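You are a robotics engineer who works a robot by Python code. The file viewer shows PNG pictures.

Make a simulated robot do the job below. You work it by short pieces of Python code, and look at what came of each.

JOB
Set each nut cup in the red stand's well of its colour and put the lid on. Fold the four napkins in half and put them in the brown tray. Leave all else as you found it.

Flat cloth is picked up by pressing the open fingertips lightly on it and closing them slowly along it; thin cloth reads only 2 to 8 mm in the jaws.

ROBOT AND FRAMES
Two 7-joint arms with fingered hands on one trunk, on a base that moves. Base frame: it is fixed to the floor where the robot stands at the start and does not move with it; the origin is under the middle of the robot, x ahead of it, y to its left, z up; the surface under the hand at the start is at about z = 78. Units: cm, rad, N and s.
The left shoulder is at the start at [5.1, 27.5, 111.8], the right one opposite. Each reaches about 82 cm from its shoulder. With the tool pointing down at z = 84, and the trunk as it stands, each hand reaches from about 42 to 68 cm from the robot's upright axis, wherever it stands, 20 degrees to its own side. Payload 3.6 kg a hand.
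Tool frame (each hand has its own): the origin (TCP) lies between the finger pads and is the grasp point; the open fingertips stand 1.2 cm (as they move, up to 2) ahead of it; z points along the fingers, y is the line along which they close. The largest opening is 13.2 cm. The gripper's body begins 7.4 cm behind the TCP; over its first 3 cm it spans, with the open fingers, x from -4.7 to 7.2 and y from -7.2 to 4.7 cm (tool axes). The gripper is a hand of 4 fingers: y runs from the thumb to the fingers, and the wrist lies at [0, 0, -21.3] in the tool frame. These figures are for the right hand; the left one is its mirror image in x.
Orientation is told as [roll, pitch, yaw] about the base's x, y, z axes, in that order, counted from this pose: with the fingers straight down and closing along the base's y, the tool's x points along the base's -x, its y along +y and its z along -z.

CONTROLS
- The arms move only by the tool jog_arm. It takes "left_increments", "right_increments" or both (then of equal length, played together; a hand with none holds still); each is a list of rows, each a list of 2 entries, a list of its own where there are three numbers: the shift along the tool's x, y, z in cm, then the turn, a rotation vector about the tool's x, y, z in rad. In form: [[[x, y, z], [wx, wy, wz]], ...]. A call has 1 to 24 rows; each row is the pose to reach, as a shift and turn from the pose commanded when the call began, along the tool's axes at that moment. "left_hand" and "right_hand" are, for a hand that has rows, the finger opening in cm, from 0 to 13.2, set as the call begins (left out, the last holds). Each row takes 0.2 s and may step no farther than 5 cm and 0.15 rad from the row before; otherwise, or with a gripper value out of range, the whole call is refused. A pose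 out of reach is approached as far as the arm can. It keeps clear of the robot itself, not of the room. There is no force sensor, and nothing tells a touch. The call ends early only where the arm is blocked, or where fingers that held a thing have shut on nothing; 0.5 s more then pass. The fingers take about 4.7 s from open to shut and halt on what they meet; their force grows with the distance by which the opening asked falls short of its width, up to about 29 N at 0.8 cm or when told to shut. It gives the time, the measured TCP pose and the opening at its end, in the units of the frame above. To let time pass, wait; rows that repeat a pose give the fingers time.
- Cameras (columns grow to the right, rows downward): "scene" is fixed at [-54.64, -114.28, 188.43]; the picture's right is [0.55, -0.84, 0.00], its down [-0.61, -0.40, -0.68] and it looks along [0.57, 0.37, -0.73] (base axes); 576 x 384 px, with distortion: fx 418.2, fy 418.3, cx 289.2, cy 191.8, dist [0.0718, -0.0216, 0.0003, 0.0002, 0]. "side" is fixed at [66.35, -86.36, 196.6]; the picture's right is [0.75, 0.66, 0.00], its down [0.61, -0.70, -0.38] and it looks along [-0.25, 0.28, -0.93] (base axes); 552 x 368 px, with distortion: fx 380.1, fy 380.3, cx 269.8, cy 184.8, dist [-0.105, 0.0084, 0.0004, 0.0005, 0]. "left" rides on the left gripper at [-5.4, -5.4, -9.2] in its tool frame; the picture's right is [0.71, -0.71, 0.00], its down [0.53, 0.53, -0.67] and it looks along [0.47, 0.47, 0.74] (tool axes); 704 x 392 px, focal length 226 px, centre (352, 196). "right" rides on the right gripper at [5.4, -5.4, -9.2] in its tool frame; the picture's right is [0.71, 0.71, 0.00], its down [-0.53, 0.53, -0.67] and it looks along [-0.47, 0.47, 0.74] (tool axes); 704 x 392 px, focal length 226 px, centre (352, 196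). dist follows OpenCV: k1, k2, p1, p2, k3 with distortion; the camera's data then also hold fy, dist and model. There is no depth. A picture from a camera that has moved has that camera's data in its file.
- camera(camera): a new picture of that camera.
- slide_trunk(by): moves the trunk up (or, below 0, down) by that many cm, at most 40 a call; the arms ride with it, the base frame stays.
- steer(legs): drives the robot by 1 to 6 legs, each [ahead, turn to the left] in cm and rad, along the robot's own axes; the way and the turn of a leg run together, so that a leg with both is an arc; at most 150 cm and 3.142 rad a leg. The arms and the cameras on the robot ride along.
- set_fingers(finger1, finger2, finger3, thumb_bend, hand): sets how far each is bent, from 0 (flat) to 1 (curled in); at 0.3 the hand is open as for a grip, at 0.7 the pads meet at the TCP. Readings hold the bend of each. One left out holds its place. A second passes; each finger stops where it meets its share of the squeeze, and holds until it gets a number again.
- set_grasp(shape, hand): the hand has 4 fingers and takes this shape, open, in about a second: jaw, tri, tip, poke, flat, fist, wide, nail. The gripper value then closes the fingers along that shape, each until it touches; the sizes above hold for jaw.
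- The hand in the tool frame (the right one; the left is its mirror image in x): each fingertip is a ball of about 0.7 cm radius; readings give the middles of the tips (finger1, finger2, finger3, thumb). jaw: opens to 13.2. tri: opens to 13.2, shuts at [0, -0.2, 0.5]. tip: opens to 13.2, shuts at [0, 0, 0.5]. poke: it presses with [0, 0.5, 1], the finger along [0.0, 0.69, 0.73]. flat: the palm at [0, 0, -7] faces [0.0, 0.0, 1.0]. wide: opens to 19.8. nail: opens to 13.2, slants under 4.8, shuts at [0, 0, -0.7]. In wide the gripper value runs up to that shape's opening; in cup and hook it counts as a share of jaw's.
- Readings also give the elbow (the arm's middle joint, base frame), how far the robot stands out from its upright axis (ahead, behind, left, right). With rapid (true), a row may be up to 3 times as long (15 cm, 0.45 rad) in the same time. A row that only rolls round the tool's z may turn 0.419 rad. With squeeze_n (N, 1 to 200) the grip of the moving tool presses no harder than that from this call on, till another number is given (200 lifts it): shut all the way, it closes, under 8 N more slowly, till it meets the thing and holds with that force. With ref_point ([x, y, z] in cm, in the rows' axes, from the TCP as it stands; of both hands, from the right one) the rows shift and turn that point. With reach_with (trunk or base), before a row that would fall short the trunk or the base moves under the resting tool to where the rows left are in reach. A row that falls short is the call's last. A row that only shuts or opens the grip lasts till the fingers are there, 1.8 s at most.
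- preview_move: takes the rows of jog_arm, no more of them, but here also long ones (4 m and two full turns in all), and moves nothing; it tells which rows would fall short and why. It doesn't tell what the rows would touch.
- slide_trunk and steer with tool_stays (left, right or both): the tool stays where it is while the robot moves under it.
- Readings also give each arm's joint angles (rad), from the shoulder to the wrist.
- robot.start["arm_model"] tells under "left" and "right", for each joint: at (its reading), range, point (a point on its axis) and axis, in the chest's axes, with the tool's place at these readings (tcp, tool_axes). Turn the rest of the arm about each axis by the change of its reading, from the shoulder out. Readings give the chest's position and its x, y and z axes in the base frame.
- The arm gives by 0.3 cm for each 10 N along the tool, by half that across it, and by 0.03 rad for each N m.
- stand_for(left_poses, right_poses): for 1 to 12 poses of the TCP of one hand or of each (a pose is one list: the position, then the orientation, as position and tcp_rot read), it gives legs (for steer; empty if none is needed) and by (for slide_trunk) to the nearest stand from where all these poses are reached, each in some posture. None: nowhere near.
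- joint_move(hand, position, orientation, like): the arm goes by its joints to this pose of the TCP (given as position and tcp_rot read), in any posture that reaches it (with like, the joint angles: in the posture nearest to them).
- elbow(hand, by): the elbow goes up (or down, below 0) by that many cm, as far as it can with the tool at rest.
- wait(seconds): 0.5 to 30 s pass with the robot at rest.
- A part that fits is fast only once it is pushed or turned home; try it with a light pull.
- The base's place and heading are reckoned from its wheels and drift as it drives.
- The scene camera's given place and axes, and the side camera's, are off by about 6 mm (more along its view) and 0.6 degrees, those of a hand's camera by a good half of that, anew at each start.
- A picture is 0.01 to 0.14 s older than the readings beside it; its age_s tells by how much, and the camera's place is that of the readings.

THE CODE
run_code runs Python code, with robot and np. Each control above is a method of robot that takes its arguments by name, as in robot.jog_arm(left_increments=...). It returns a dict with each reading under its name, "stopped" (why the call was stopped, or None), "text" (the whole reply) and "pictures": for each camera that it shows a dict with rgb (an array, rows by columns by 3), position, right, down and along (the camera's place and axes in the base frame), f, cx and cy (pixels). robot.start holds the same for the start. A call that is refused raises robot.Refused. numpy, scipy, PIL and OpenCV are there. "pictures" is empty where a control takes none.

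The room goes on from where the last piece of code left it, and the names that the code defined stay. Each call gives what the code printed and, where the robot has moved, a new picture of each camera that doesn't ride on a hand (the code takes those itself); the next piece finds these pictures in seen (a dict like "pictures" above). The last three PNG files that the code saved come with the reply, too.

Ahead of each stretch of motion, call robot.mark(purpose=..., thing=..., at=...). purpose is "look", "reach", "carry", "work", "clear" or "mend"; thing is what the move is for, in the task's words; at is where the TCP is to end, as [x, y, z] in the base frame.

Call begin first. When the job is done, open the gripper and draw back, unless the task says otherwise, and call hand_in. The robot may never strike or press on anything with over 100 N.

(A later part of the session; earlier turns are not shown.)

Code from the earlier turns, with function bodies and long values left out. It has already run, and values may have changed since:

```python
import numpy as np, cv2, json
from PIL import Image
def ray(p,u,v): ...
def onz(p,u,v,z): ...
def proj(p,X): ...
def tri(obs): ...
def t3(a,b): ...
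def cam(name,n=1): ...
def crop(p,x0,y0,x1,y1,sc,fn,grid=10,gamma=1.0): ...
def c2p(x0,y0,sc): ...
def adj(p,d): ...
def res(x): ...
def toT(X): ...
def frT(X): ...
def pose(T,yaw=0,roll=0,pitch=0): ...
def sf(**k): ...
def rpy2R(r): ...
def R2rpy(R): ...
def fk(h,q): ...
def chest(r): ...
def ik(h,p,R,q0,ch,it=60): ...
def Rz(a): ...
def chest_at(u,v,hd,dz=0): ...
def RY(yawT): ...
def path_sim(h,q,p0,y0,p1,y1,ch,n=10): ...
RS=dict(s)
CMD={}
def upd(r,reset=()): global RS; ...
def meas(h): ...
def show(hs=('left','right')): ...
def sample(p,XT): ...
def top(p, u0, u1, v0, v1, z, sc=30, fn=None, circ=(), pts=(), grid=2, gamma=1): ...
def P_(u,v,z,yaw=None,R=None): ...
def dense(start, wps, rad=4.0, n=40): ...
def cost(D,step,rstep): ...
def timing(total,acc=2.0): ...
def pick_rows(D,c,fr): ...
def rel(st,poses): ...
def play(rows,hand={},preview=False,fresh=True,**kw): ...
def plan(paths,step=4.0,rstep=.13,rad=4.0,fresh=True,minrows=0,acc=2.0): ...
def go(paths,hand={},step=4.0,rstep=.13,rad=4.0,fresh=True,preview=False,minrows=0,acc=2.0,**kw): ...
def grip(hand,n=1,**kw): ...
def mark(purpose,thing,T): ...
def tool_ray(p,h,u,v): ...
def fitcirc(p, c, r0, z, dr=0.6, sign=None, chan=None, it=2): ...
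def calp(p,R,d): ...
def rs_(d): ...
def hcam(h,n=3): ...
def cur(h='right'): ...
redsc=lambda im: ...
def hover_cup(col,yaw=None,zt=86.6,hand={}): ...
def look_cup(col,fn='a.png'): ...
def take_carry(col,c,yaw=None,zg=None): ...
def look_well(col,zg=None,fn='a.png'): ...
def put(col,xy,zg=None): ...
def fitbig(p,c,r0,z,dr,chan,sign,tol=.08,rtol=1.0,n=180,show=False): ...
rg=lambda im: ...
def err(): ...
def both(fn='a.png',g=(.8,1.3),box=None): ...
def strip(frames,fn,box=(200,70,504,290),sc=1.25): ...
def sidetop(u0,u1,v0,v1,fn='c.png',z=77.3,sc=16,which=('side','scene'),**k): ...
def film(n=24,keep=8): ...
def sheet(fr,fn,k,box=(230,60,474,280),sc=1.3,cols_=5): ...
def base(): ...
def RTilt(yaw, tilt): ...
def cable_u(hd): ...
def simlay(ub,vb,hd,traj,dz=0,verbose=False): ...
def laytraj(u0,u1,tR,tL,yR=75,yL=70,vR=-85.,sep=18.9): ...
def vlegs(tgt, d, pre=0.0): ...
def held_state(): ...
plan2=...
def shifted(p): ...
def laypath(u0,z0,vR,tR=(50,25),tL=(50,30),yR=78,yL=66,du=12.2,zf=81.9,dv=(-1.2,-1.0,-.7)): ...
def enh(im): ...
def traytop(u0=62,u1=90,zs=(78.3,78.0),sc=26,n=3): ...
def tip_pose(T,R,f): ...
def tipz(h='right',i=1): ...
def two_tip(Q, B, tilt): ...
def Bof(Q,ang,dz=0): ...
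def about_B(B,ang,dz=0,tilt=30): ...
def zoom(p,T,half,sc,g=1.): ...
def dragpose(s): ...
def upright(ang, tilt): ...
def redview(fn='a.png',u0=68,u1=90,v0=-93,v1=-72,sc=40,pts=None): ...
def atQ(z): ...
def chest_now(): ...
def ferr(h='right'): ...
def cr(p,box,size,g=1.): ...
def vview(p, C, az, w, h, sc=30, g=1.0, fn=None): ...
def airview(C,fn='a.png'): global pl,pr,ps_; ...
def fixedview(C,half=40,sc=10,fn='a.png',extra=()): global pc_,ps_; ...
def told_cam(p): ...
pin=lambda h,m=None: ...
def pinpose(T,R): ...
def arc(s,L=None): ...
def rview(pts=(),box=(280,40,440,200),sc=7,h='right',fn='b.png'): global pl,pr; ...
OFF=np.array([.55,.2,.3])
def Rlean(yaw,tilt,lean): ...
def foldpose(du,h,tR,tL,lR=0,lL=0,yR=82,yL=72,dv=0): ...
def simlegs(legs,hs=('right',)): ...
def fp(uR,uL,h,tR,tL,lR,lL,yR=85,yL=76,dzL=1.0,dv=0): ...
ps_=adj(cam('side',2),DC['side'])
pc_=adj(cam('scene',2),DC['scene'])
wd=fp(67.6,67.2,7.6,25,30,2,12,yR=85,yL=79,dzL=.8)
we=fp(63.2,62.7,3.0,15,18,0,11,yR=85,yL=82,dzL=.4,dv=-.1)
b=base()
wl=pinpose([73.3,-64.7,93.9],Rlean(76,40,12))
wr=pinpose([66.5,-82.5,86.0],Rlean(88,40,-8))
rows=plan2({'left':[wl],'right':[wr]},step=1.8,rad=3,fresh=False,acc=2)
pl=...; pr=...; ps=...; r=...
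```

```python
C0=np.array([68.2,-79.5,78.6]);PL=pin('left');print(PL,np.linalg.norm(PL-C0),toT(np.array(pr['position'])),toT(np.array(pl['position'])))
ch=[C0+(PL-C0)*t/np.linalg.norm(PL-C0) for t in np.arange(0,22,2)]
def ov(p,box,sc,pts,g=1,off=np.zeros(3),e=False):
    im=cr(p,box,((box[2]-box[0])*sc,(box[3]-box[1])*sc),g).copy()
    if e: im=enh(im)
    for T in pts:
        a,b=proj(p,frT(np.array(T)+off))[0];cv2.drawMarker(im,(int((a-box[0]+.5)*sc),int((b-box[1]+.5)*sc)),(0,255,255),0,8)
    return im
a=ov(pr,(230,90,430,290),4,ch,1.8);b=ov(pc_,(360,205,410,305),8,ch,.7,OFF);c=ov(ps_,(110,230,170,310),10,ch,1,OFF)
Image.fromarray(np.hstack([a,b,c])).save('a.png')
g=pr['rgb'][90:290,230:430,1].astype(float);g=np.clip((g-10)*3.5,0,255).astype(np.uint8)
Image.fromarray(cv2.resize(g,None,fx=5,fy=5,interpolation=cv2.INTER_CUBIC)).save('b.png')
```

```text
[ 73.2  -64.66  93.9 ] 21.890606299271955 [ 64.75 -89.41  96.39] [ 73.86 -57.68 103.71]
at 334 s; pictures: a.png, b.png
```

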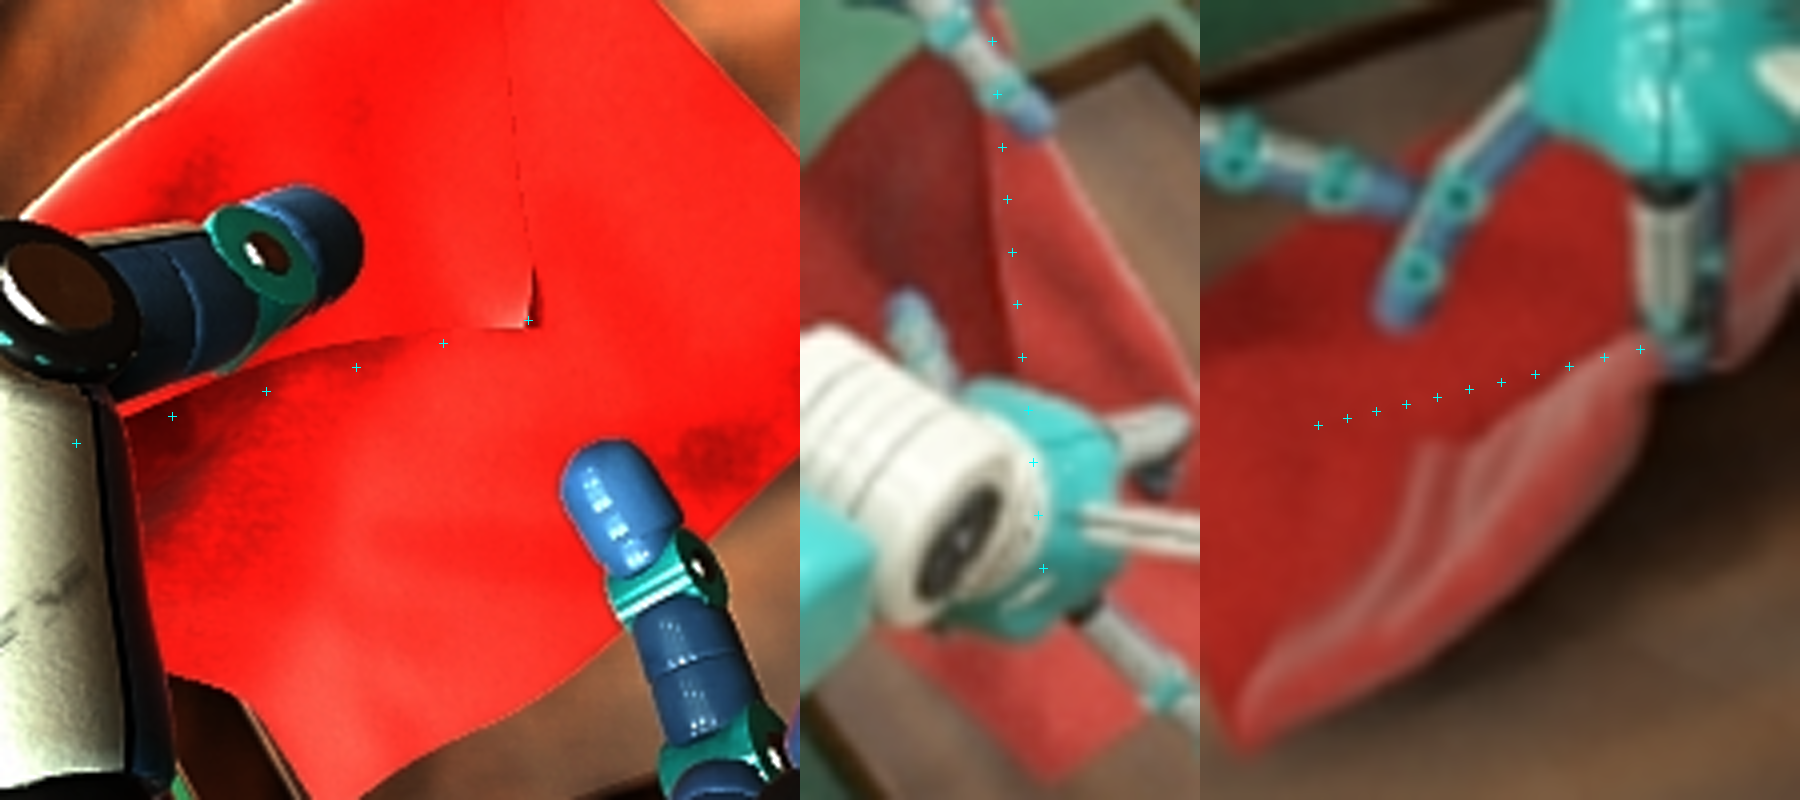

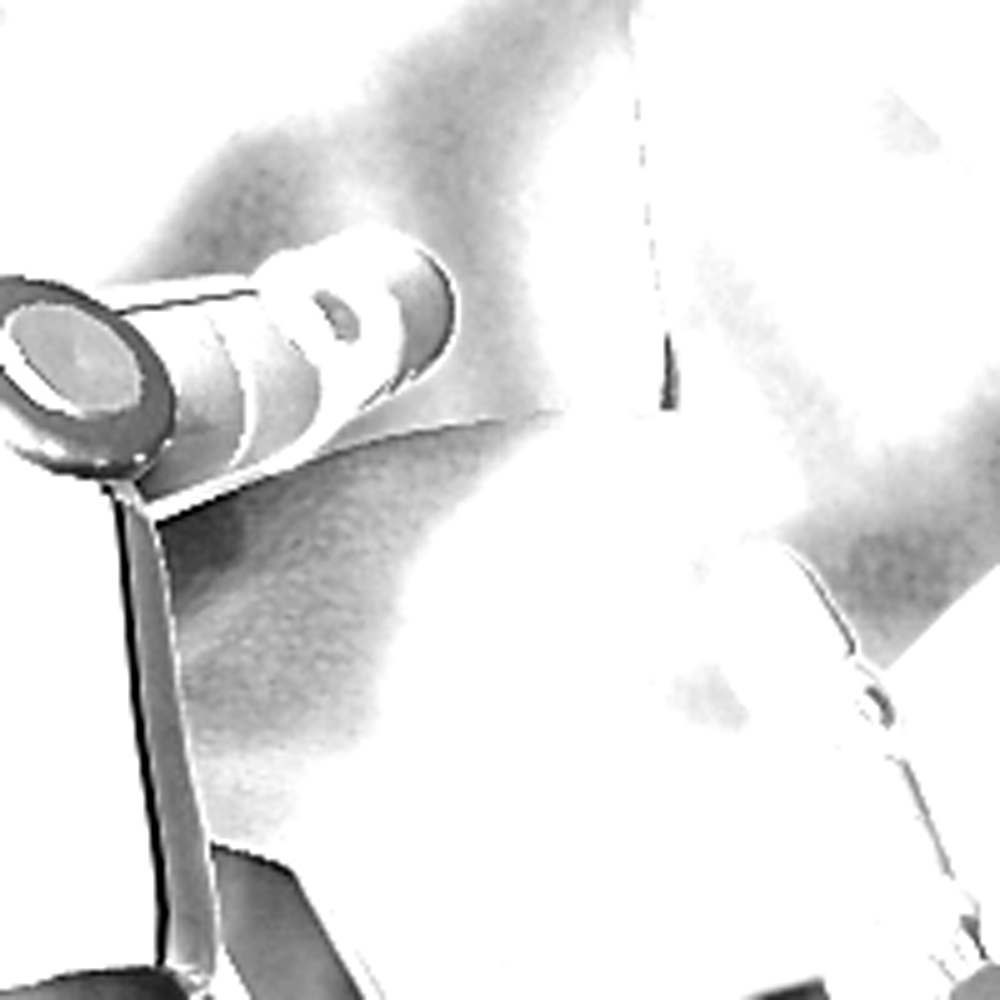

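```python
show()
pr1=pr;pl1=pl
Rp=Rlean(82,38,0)
wp=pinpose([68.3,-76.0,81.3],Rp)
b=base();print(simlay(b[0],b[1],b[2],{'right':[wp],'left':[CMD['left']]},verbose=True))
rows=plan({'right':[wp]},2.2,.13,3,False,0,2.0)
r=play(rows,preview=True,fresh=False)
if 'every row' in r['text']:
    r=play(rows,hand={'right':3.4},fresh=False);print(r['stopped'],RS['right_width']);ferr('right')
    pl,pr=hcam('left',3),hcam('right',4)
    Image.fromarray(np.hstack([ov(pl,(260,120,460,320),4,ch,.8),ov(pr,(230,50,480,250),4,ch,1.8)])).save('a.png')
    g=pr['rgb'][50:250,230:480,1].astype(float);g=np.clip((g-20)*2.2,0,255).astype(np.uint8)
    Image.fromarray(cv2.resize(g,None,fx=5,fy=5,interpolation=cv2.INTER_CUBIC)).save('b.png')
```

```text
t 333.5 base [ 12.25 -35.98] -19.5 chest [-6.33, -38.32, 109.15] [0.6474, -0.7602, -0.0535]
left [ 72.92 -64.48  94.27] [-40.79   9.    68.19] w 0.0 elbow [ 52.69 -29.18 111.2 ] q [1.67, 0.168, -1.311, 0.888, -2.129, 1.077, 1.223]
right [ 66.12 -82.58  86.35] [-40.11  -6.02  93.  ] w 4.59 elbow [ 24.42 -90.39 107.98] q [1.267, 1.011, -1.285, 1.393, -1.724, 0.689, 0.347]
right [ 68.   -75.96  81.69] 0.0 [ 1.31  0.77 -1.39  1.37 -2.2   0.84  0.94] [ 29.58 -85.7  106.02]
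left [ 73.02 -64.52  94.27] 0.0 [ 1.66  0.15 -1.31  0.83 -2.12  1.05  1.19] [ 51.82 -29.59 111.15]
{'right': (np.float64(0.0), array([1.37]), np.float64(-85.7)), 'left': (np.float64(0.0), array([0.83]), np.float64(-29.6))}
every row is in reach
None 3.47
tips [[66.2, -85.28, 82.29], [66.52, -75.79, 79.91], [68.83, -66.65, 82.31], [70.22, -76.33, 82.84]] err [-0.04 -0.04  0.04] [-0.13  0.07  0.09]
at 335 s; pictures: scene, side, a.png, b.png
```

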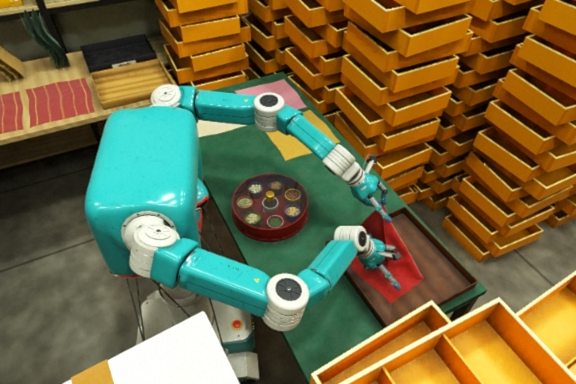

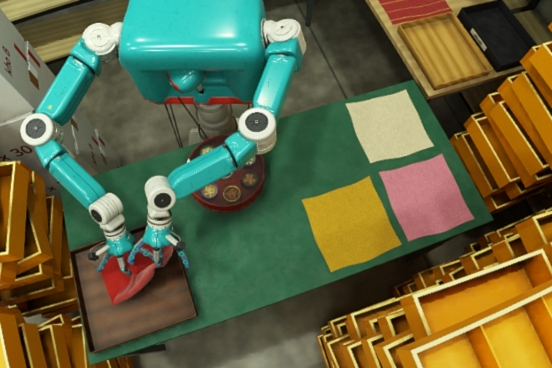

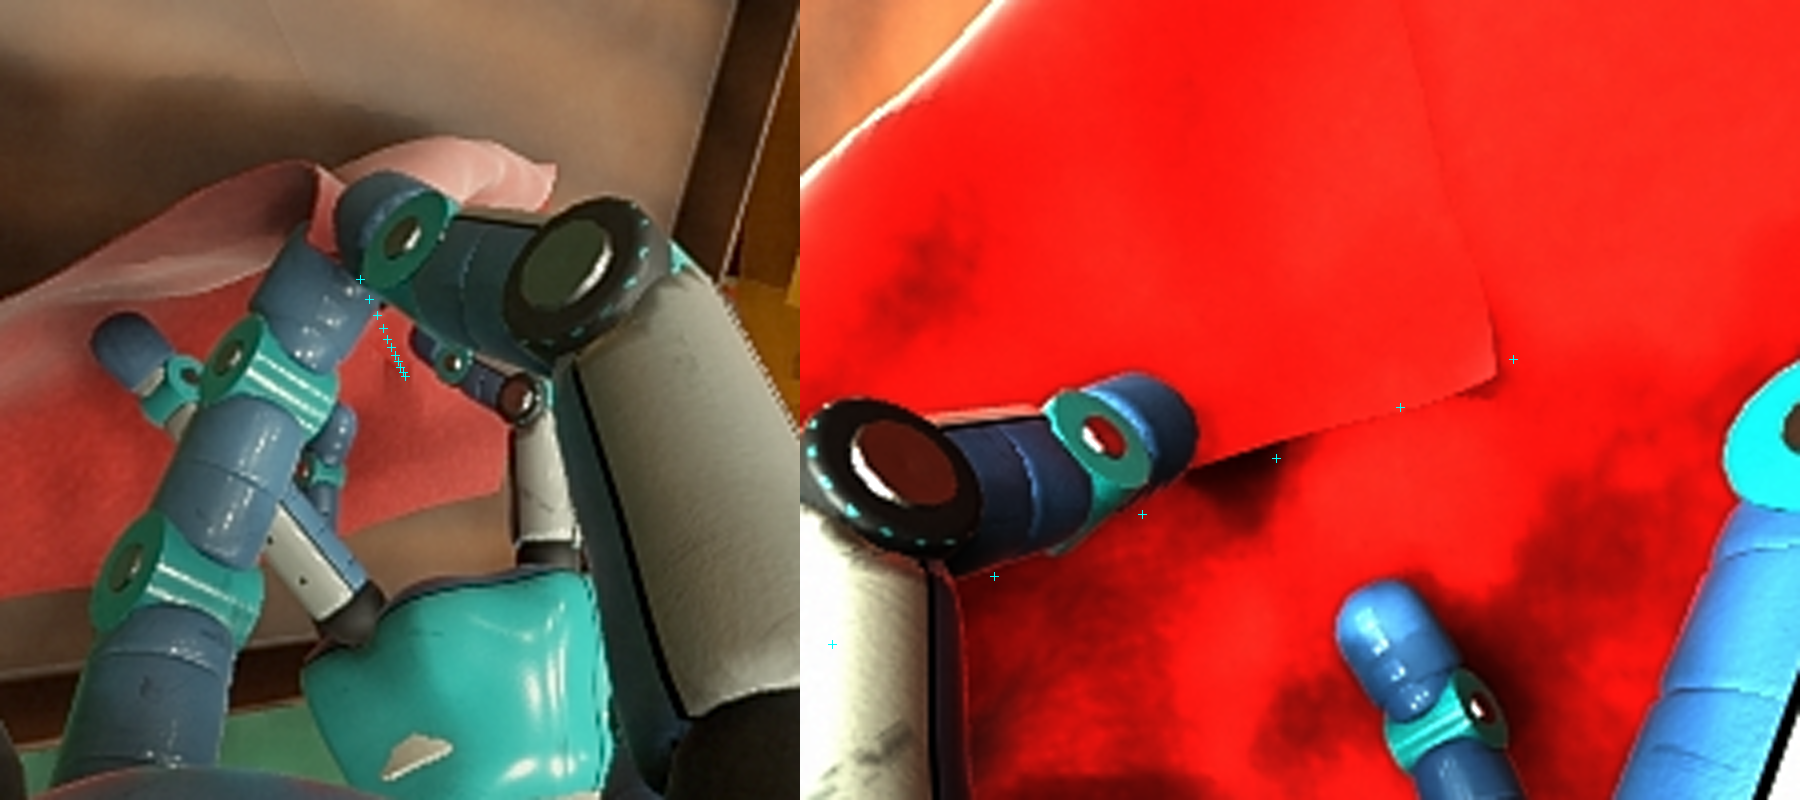

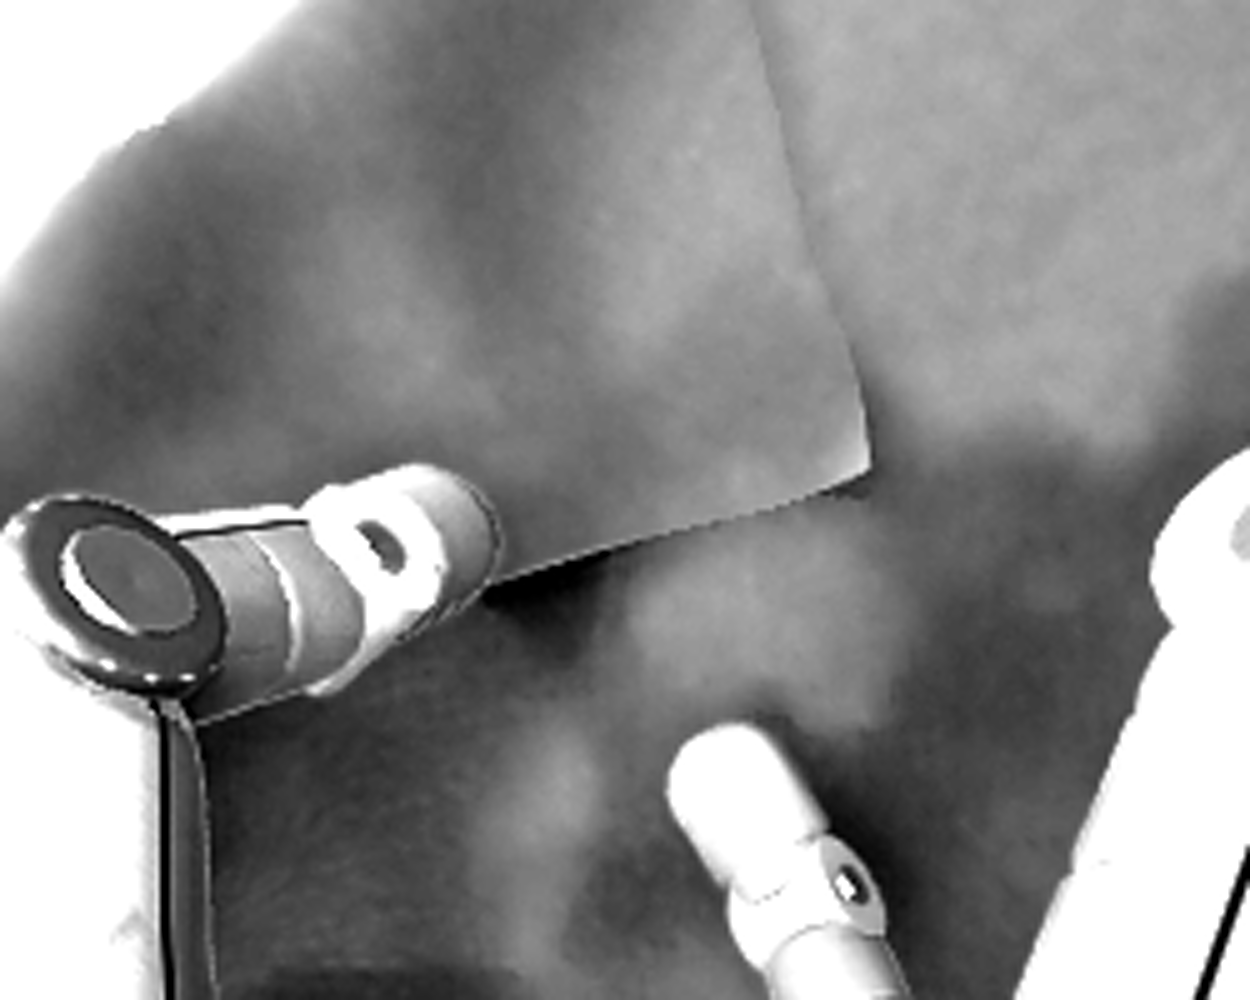

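```python
e1=np.array([(660,411),(600,411),(560,412),(500,421),(400,437),(330,455),(250,483),(160,520)])/5+[229.5,89.5]
e2=np.array([(870,468),(800,497),(700,525),(600,553),(490,585),(310,688),(200,722)])/5+[229.5,49.5]
X,e=tri([(pr1,*e1[0]),(pr,*e2[0])]);print('corner',toT(X),e)
xs=np.linspace(e1[-1,0]-10,e1[0,0],300);ys=np.interp(xs,e1[::-1,0],e1[::-1,1])
for q in e2[1:]:
    res=[tri([(pr1,x,y),(pr,*q)]) for x,y in zip(xs,ys)]
    d=[]
    for X,e in res:
        d.append(np.linalg.norm(proj(pr,X)[0]-q))
    i=int(np.argmin(d));print(q,toT(res[i][0]),round(d[i],2))
# side edge
print(toT(np.array(pr['position'])))
```

```text
corner [ 68.24 -79.09  78.08] [0.09, 0.09]
[389.5 148.9] [ 68.69 -78.25  78.22] 0.06
[369.5 154.5] [ 69.37 -77.1   78.4 ] 0.05
[349.5 160.1] [ 69.85 -76.17  79.37] 0.05
[327.5 166.5] [ 70.3  -75.26  80.51] 0.05
[291.5 187.1] [ 71.4  -72.07  80.45] 0.02
[269.5 193.9] [ 70.84 -72.88  83.4 ] 0.07
[ 65.84 -81.42  92.49]
at 335 s; pictures: none, as the robot has not moved
```

```python
f2=np.array([0,2.6,.5])
W=[tip_pose([68.4,-75.4,79.15],Rlean(81,45,0),f2),tip_pose([70.4,-75.9,79.05],Rlean(80,48,0),f2),tip_pose([70.5,-77.3,79.1],Rlean(80,48,0),f2)]
b=base();print(simlay(b[0],b[1],b[2],{'right':W,'left':[CMD['left']]},verbose=True))
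rows=plan({'right':W},.9,.08,1.0,False,0,2.0);print(len(rows['right']))
r=play(rows,preview=True,fresh=False)
if 'every row' in r['text']:
    mark('mend','red napkin: take the dropped corner again',toT(W[-1][0]))
    r=play(rows,hand={'right':3.8},fresh=False);print(r['stopped'],RS['right_width']);ferr('right')
    pl,pr=hcam('left',3),hcam('right',4)
    Image.fromarray(np.hstack([ov(pl,(260,120,460,320),4,[],.8),ov(pr,(230,50,480,250),4,[],1.8)])).save('a.png')
    g=pr['rgb'][70:270,230:480,1].astype(float);g=np.clip((g-10)*2.2,0,255).astype(np.uint8)
    Image.fromarray(cv2.resize(g,None,fx=5,fy=5,interpolation=cv2.INTER_CUBIC)).save('b.png')
```

```text
right [ 69.87 -75.63  81.34] 0.0 [ 1.25  0.73 -1.36  1.35 -2.41  0.79  1.06] [ 29.71 -85.05 104.11]
right [ 71.75 -76.14  81.32] 0.0 [ 1.25  0.68 -1.35  1.26 -2.47  0.74  1.09] [ 30.42 -84.02 103.4 ]
right [ 71.85 -77.54  81.37] 0.0 [ 1.25  0.7  -1.36  1.24 -2.44  0.71  1.05] [ 30.16 -84.39 103.6 ]
left [ 73.02 -64.52  94.27] 0.0 [ 1.66  0.15 -1.31  0.83 -2.12  1.05  1.19] [ 51.82 -29.59 111.15]
{'right': (np.float64(0.0), array([1.35, 1.26, 1.24]), np.float64(-85.0)), 'left': (np.float64(0.0), array([0.83]), np.float64(-29.6))}
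8
every row is in reach
None 3.84
tips [[69.66, -86.78, 81.89], [70.55, -77.3, 79.12], [72.93, -68.26, 81.87], [73.94, -77.88, 82.95]] err [-0.02 -0.04  0.02] [-0.33  0.17 -0.  ]
at 337 s; pictures: scene, side, a.png, b.png
```

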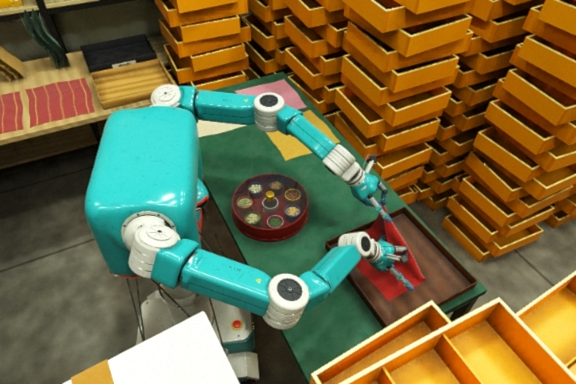

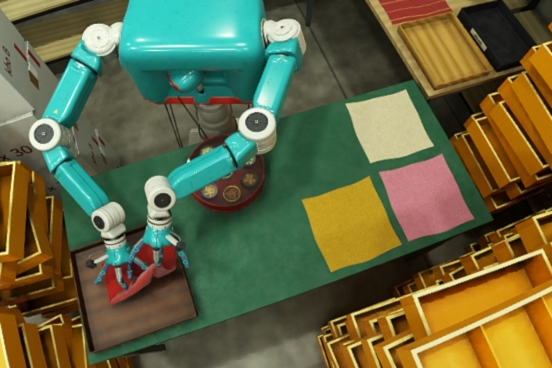

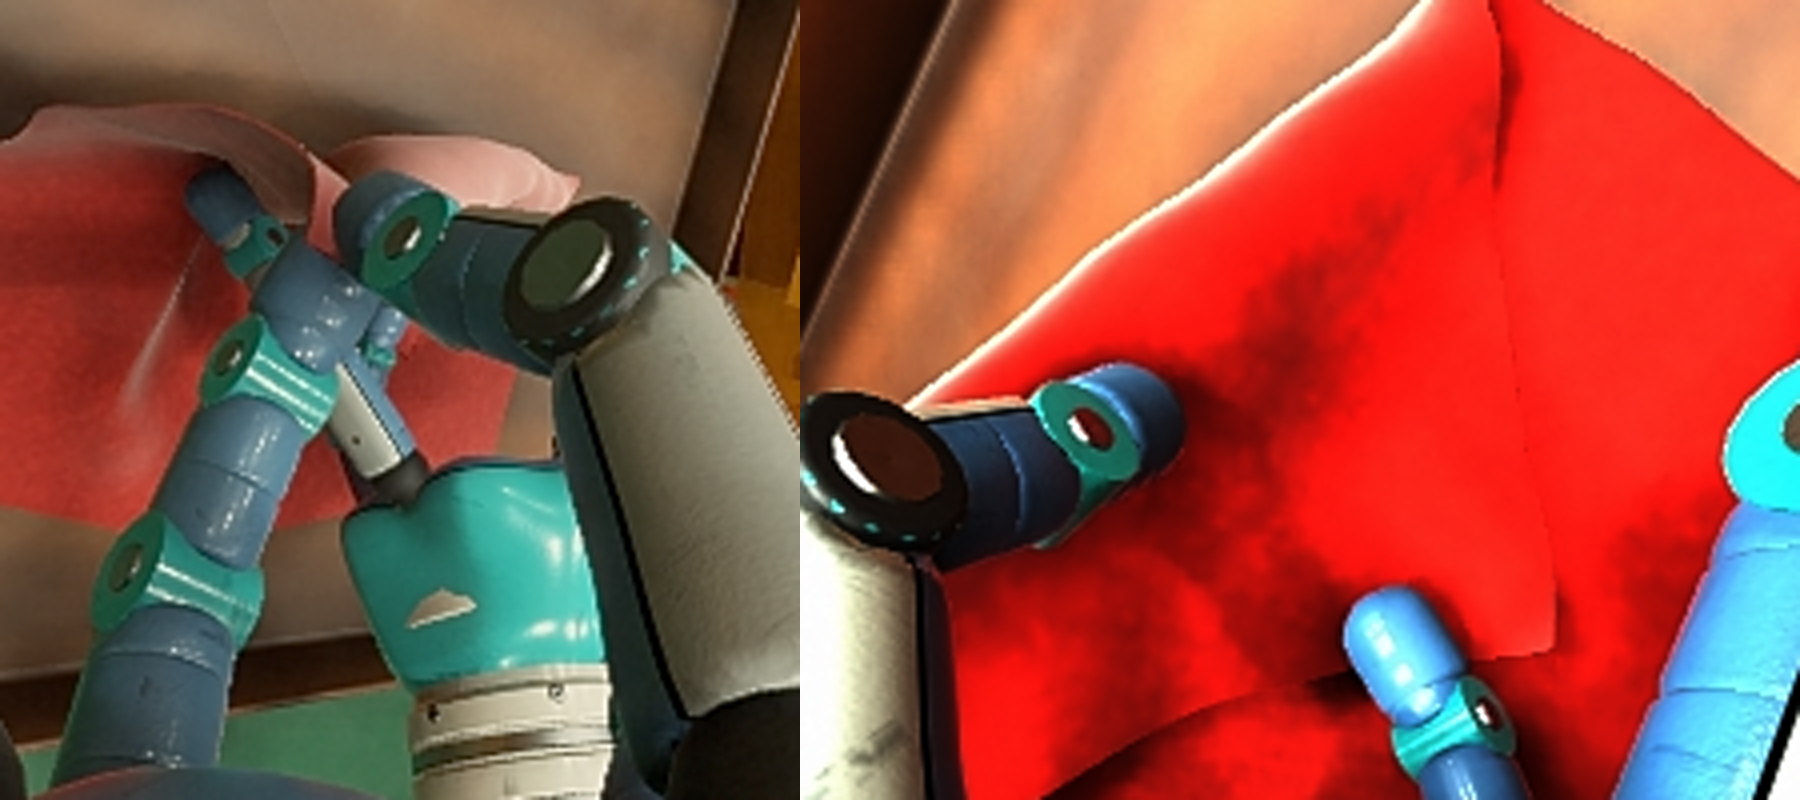

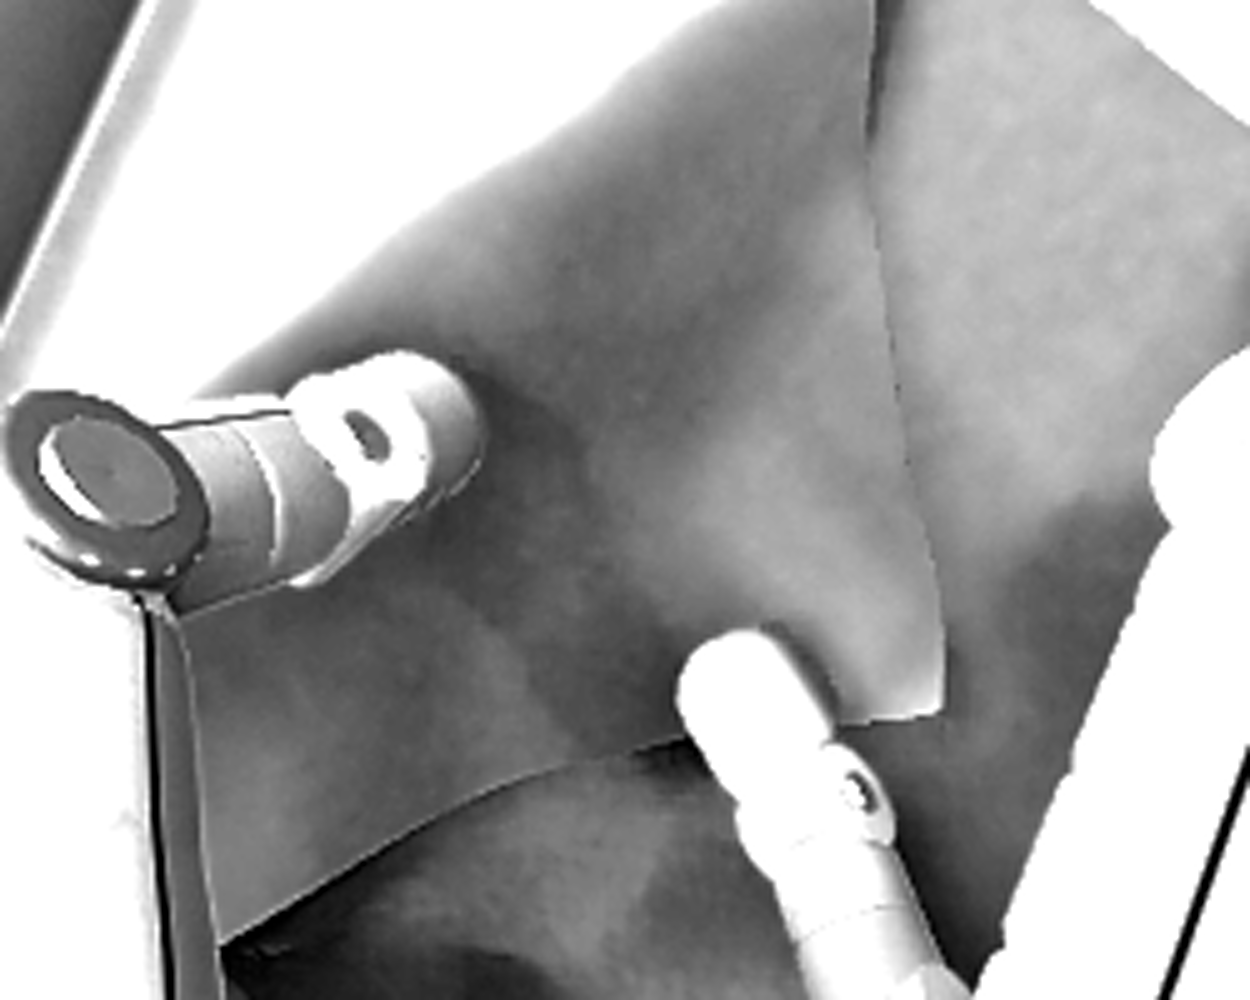

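```python
def onz(p,x,y,z):
    o,r_=ray(p,x,y);return toT(o+r_*(z-o[2])/r_[2])
e3=np.array([(943,712),(840,724),(690,740),(600,757),(500,785),(400,838),(300,897),(220,945)])/5+[229.5,69.5]
print(toT(np.array(pr['position'])))
for q in e3: print(q,[onz(pr,*q,z)[:2].round(1).tolist() for z in(78.1,79,80,81,82,83,84)])
fixedview([72,-76,81],half=40,sc=10,fn='c.png')
im=top(pl,56,84,-92,-60,78.1,28,None,grid=2,gamma=.8);Image.fromarray(np.hstack([im,enh(im)])).save('a.png')
both('b.png')
```

```text
[ 67.76 -82.6   91.76]
[418.1 211.9] [[69.0, -78.6], [68.9, -78.9], [68.8, -79.2], [68.7, -79.5], [68.6, -79.8], [68.5, -80.0], [68.4, -80.3]]
[397.5 214.3] [[69.7, -77.5], [69.6, -77.9], [69.4, -78.2], [69.3, -78.6], [69.1, -79.0], [69.0, -79.3], [68.9, -79.7]]
[367.5 217.5] [[70.9, -75.7], [70.7, -76.2], [70.5, -76.7], [70.2, -77.2], [70.0, -77.7], [69.8, -78.2], [69.5, -78.7]]
[349.5 220.9] [[71.6, -74.4], [71.4, -74.9], [71.1, -75.5], [70.8, -76.1], [70.5, -76.7], [70.2, -77.3], [70.0, -77.9]]
[329.5 226.5] [[72.5, -72.7], [72.1, -73.3], [71.8, -74.1], [71.5, -74.8], [71.1, -75.5], [70.8, -76.2], [70.4, -77.0]]
[309.5 237.1] [[73.1, -70.4], [72.7, -71.2], [72.4, -72.1], [72.0, -73.0], [71.6, -73.9], [71.2, -74.8], [70.8, -75.7]]
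[289.5 248.9] [[73.7, -67.8], [73.3, -68.8], [72.9, -69.9], [72.5, -71.0], [72.0, -72.0], [71.6, -73.1], [71.2, -74.2]]
[273.5 258.5] [[74.3, -65.4], [73.9, -66.6], [73.4, -67.8], [72.9, -69.1], [72.4, -70.3], [72.0, -71.6], [71.5, -72.8]]
origin 91 237
origin 353 219
at 337 s; pictures: c.png, a.png, b.png
```

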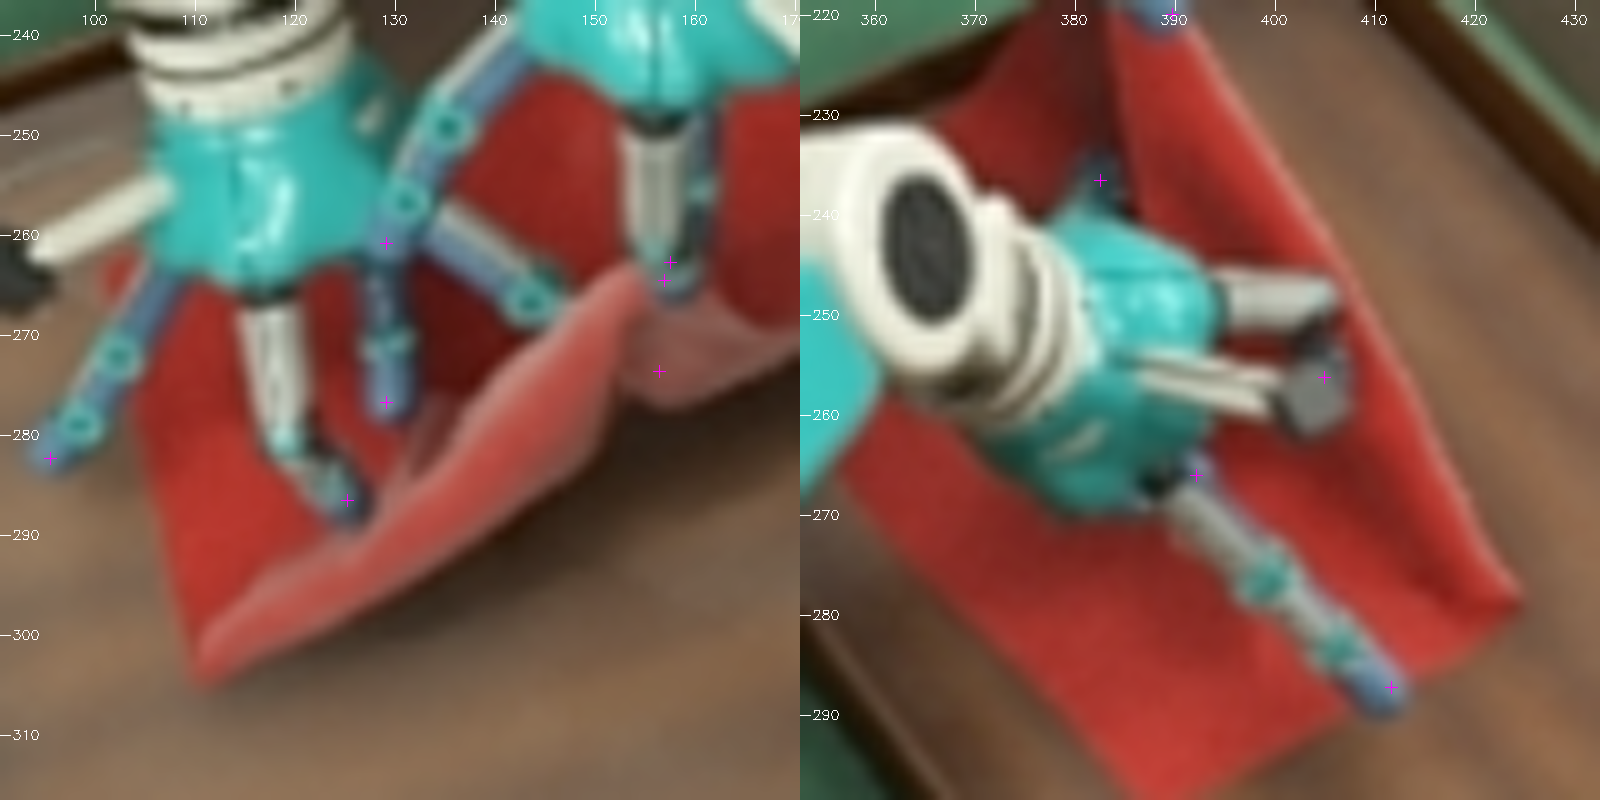

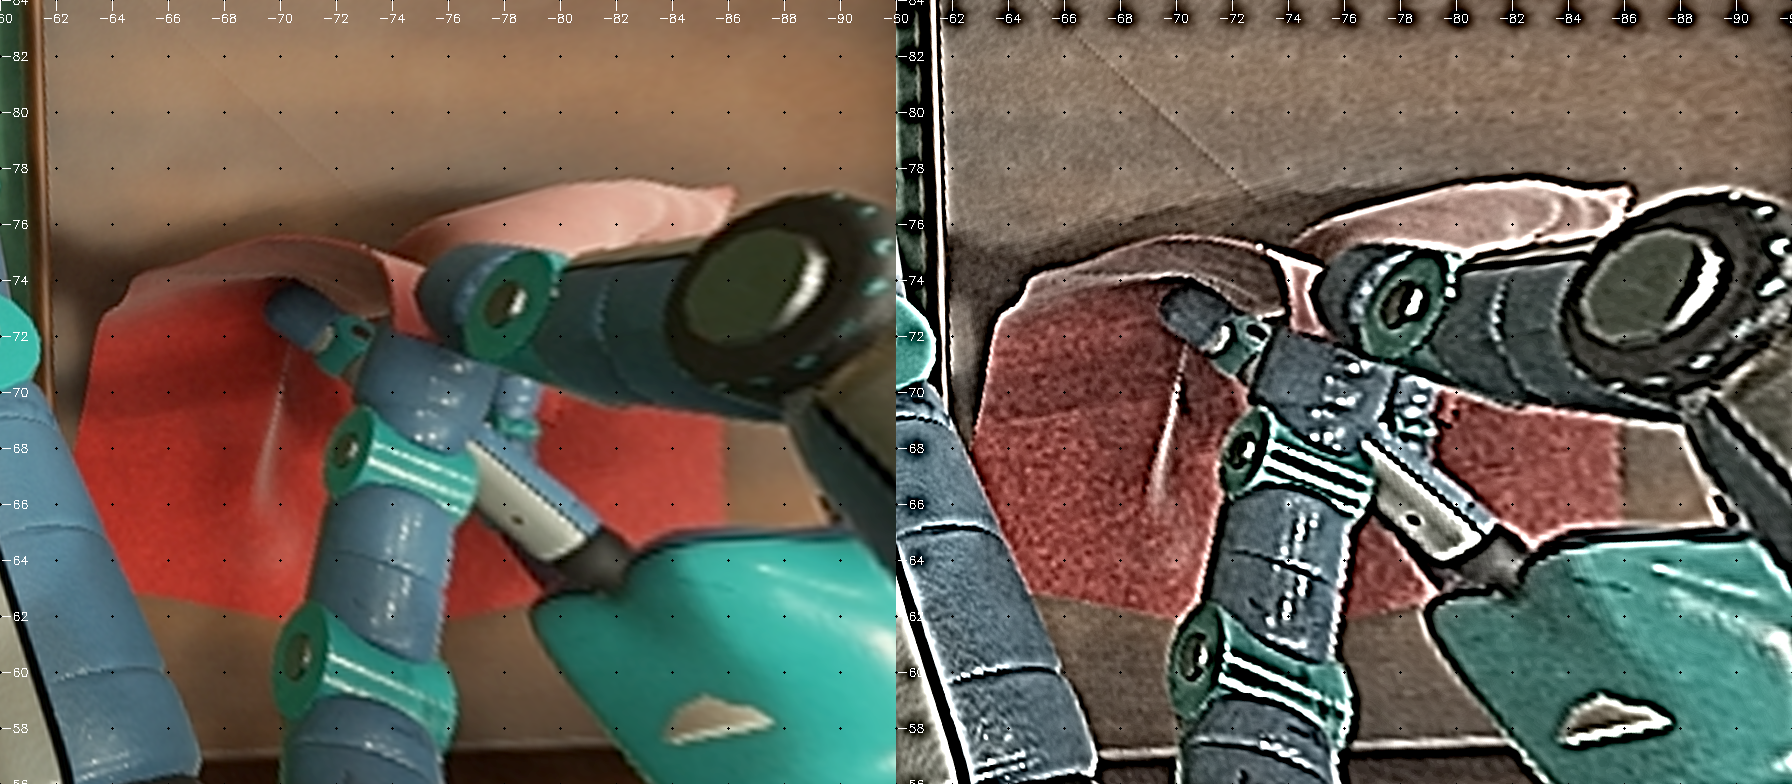

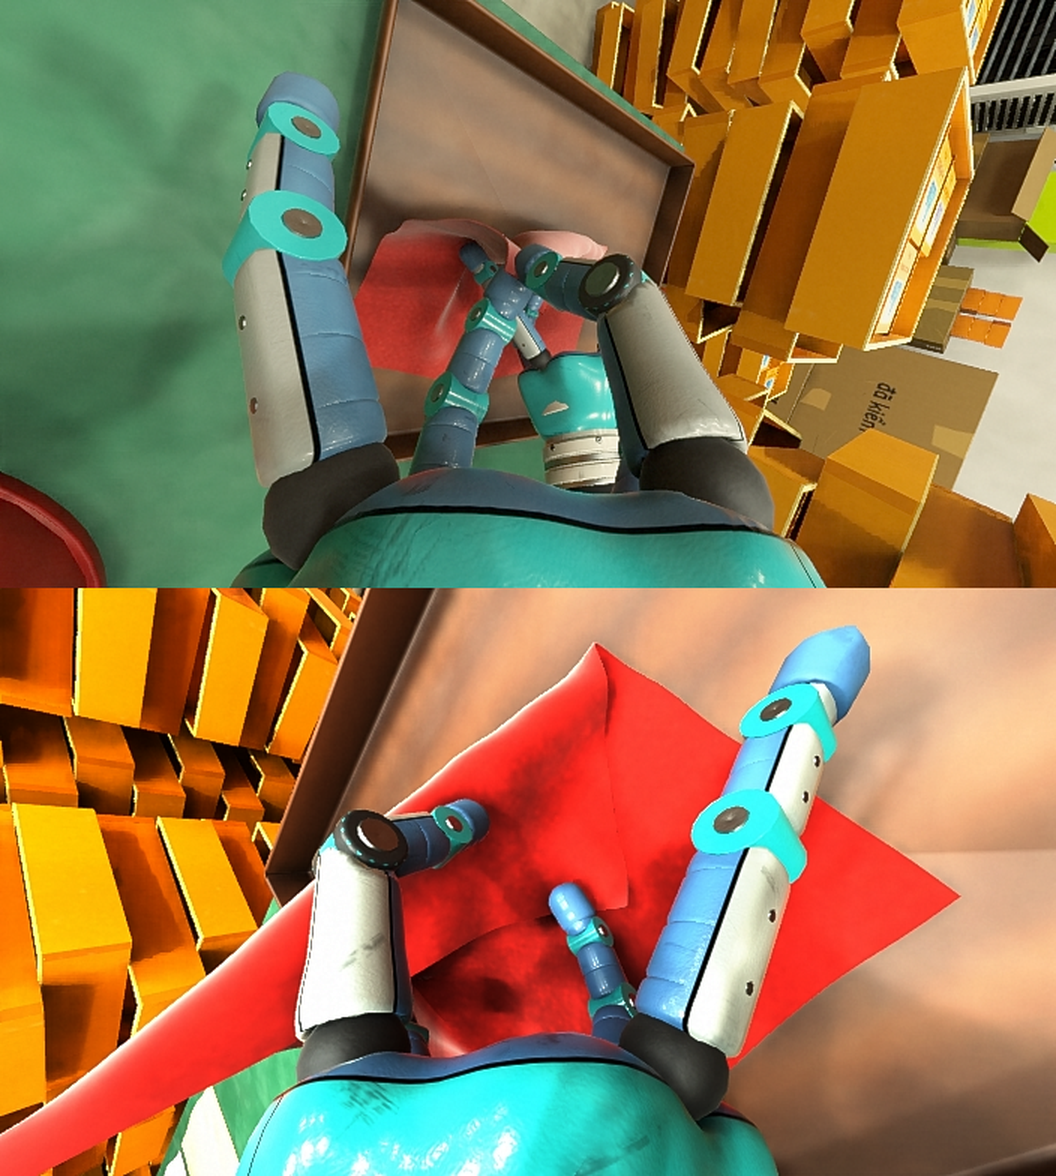

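```python
W=[tip_pose([69.7,-77.0,79.8],Rlean(80,48,0),f2),tip_pose([67.6,-75.5,79.9],Rlean(76,48,0),f2)]
mark('mend','red napkin: take the dropped corner again',toT(W[-1][0]))
rows=plan({'right':W},1.2,.08,1.0,False,0,2.0);print(len(rows['right']))
r=play(rows,fresh=False);print(r['stopped'])
r=upd(robot.set_fingers(hand='right',finger1=.56,finger3=.56));print(r['stopped'],RS['clock'],RS['right_bend'],RS['right_fingertips'],RS['right_width'])
pl,pr=hcam('left',3),hcam('right',4);pr1=pr
ferr('right')
Image.fromarray(np.hstack([ov(pl,(260,120,460,320),4,[],.8),ov(pr,(230,50,480,250),4,[],1.8)])).save('a.png')
def gv(p,box,lo=10,k=2.2,fn='b.png',sc=5):
    g=p['rgb'][box[1]:box[3],box[0]:box[2],1].astype(float);g=np.clip((g-lo)*k,0,255).astype(np.uint8)
    Image.fromarray(cv2.resize(g,None,fx=sc,fy=sc,interpolation=cv2.INTER_CUBIC)).save(fn)
gv(pr,(230,50,480,250))
```

```text
5
None
None 339.8 [0.32, 0.59, 0.32, 0.58] [[6.91, 0.03, 0.78], [-0.06, 2.56, 0.56], [-7.0, 0.01, 0.75], [-0.07, -2.59, 0.53]] 5.88
tips [[67.77, -82.73, 81.65], [67.65, -75.52, 79.93], [71.12, -69.23, 81.69], [70.98, -76.33, 83.77]] err [-0.03 -0.06  0.03] [-0.1  -0.03 -0.03]
at 340 s; pictures: scene, side, a.png, b.png
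```

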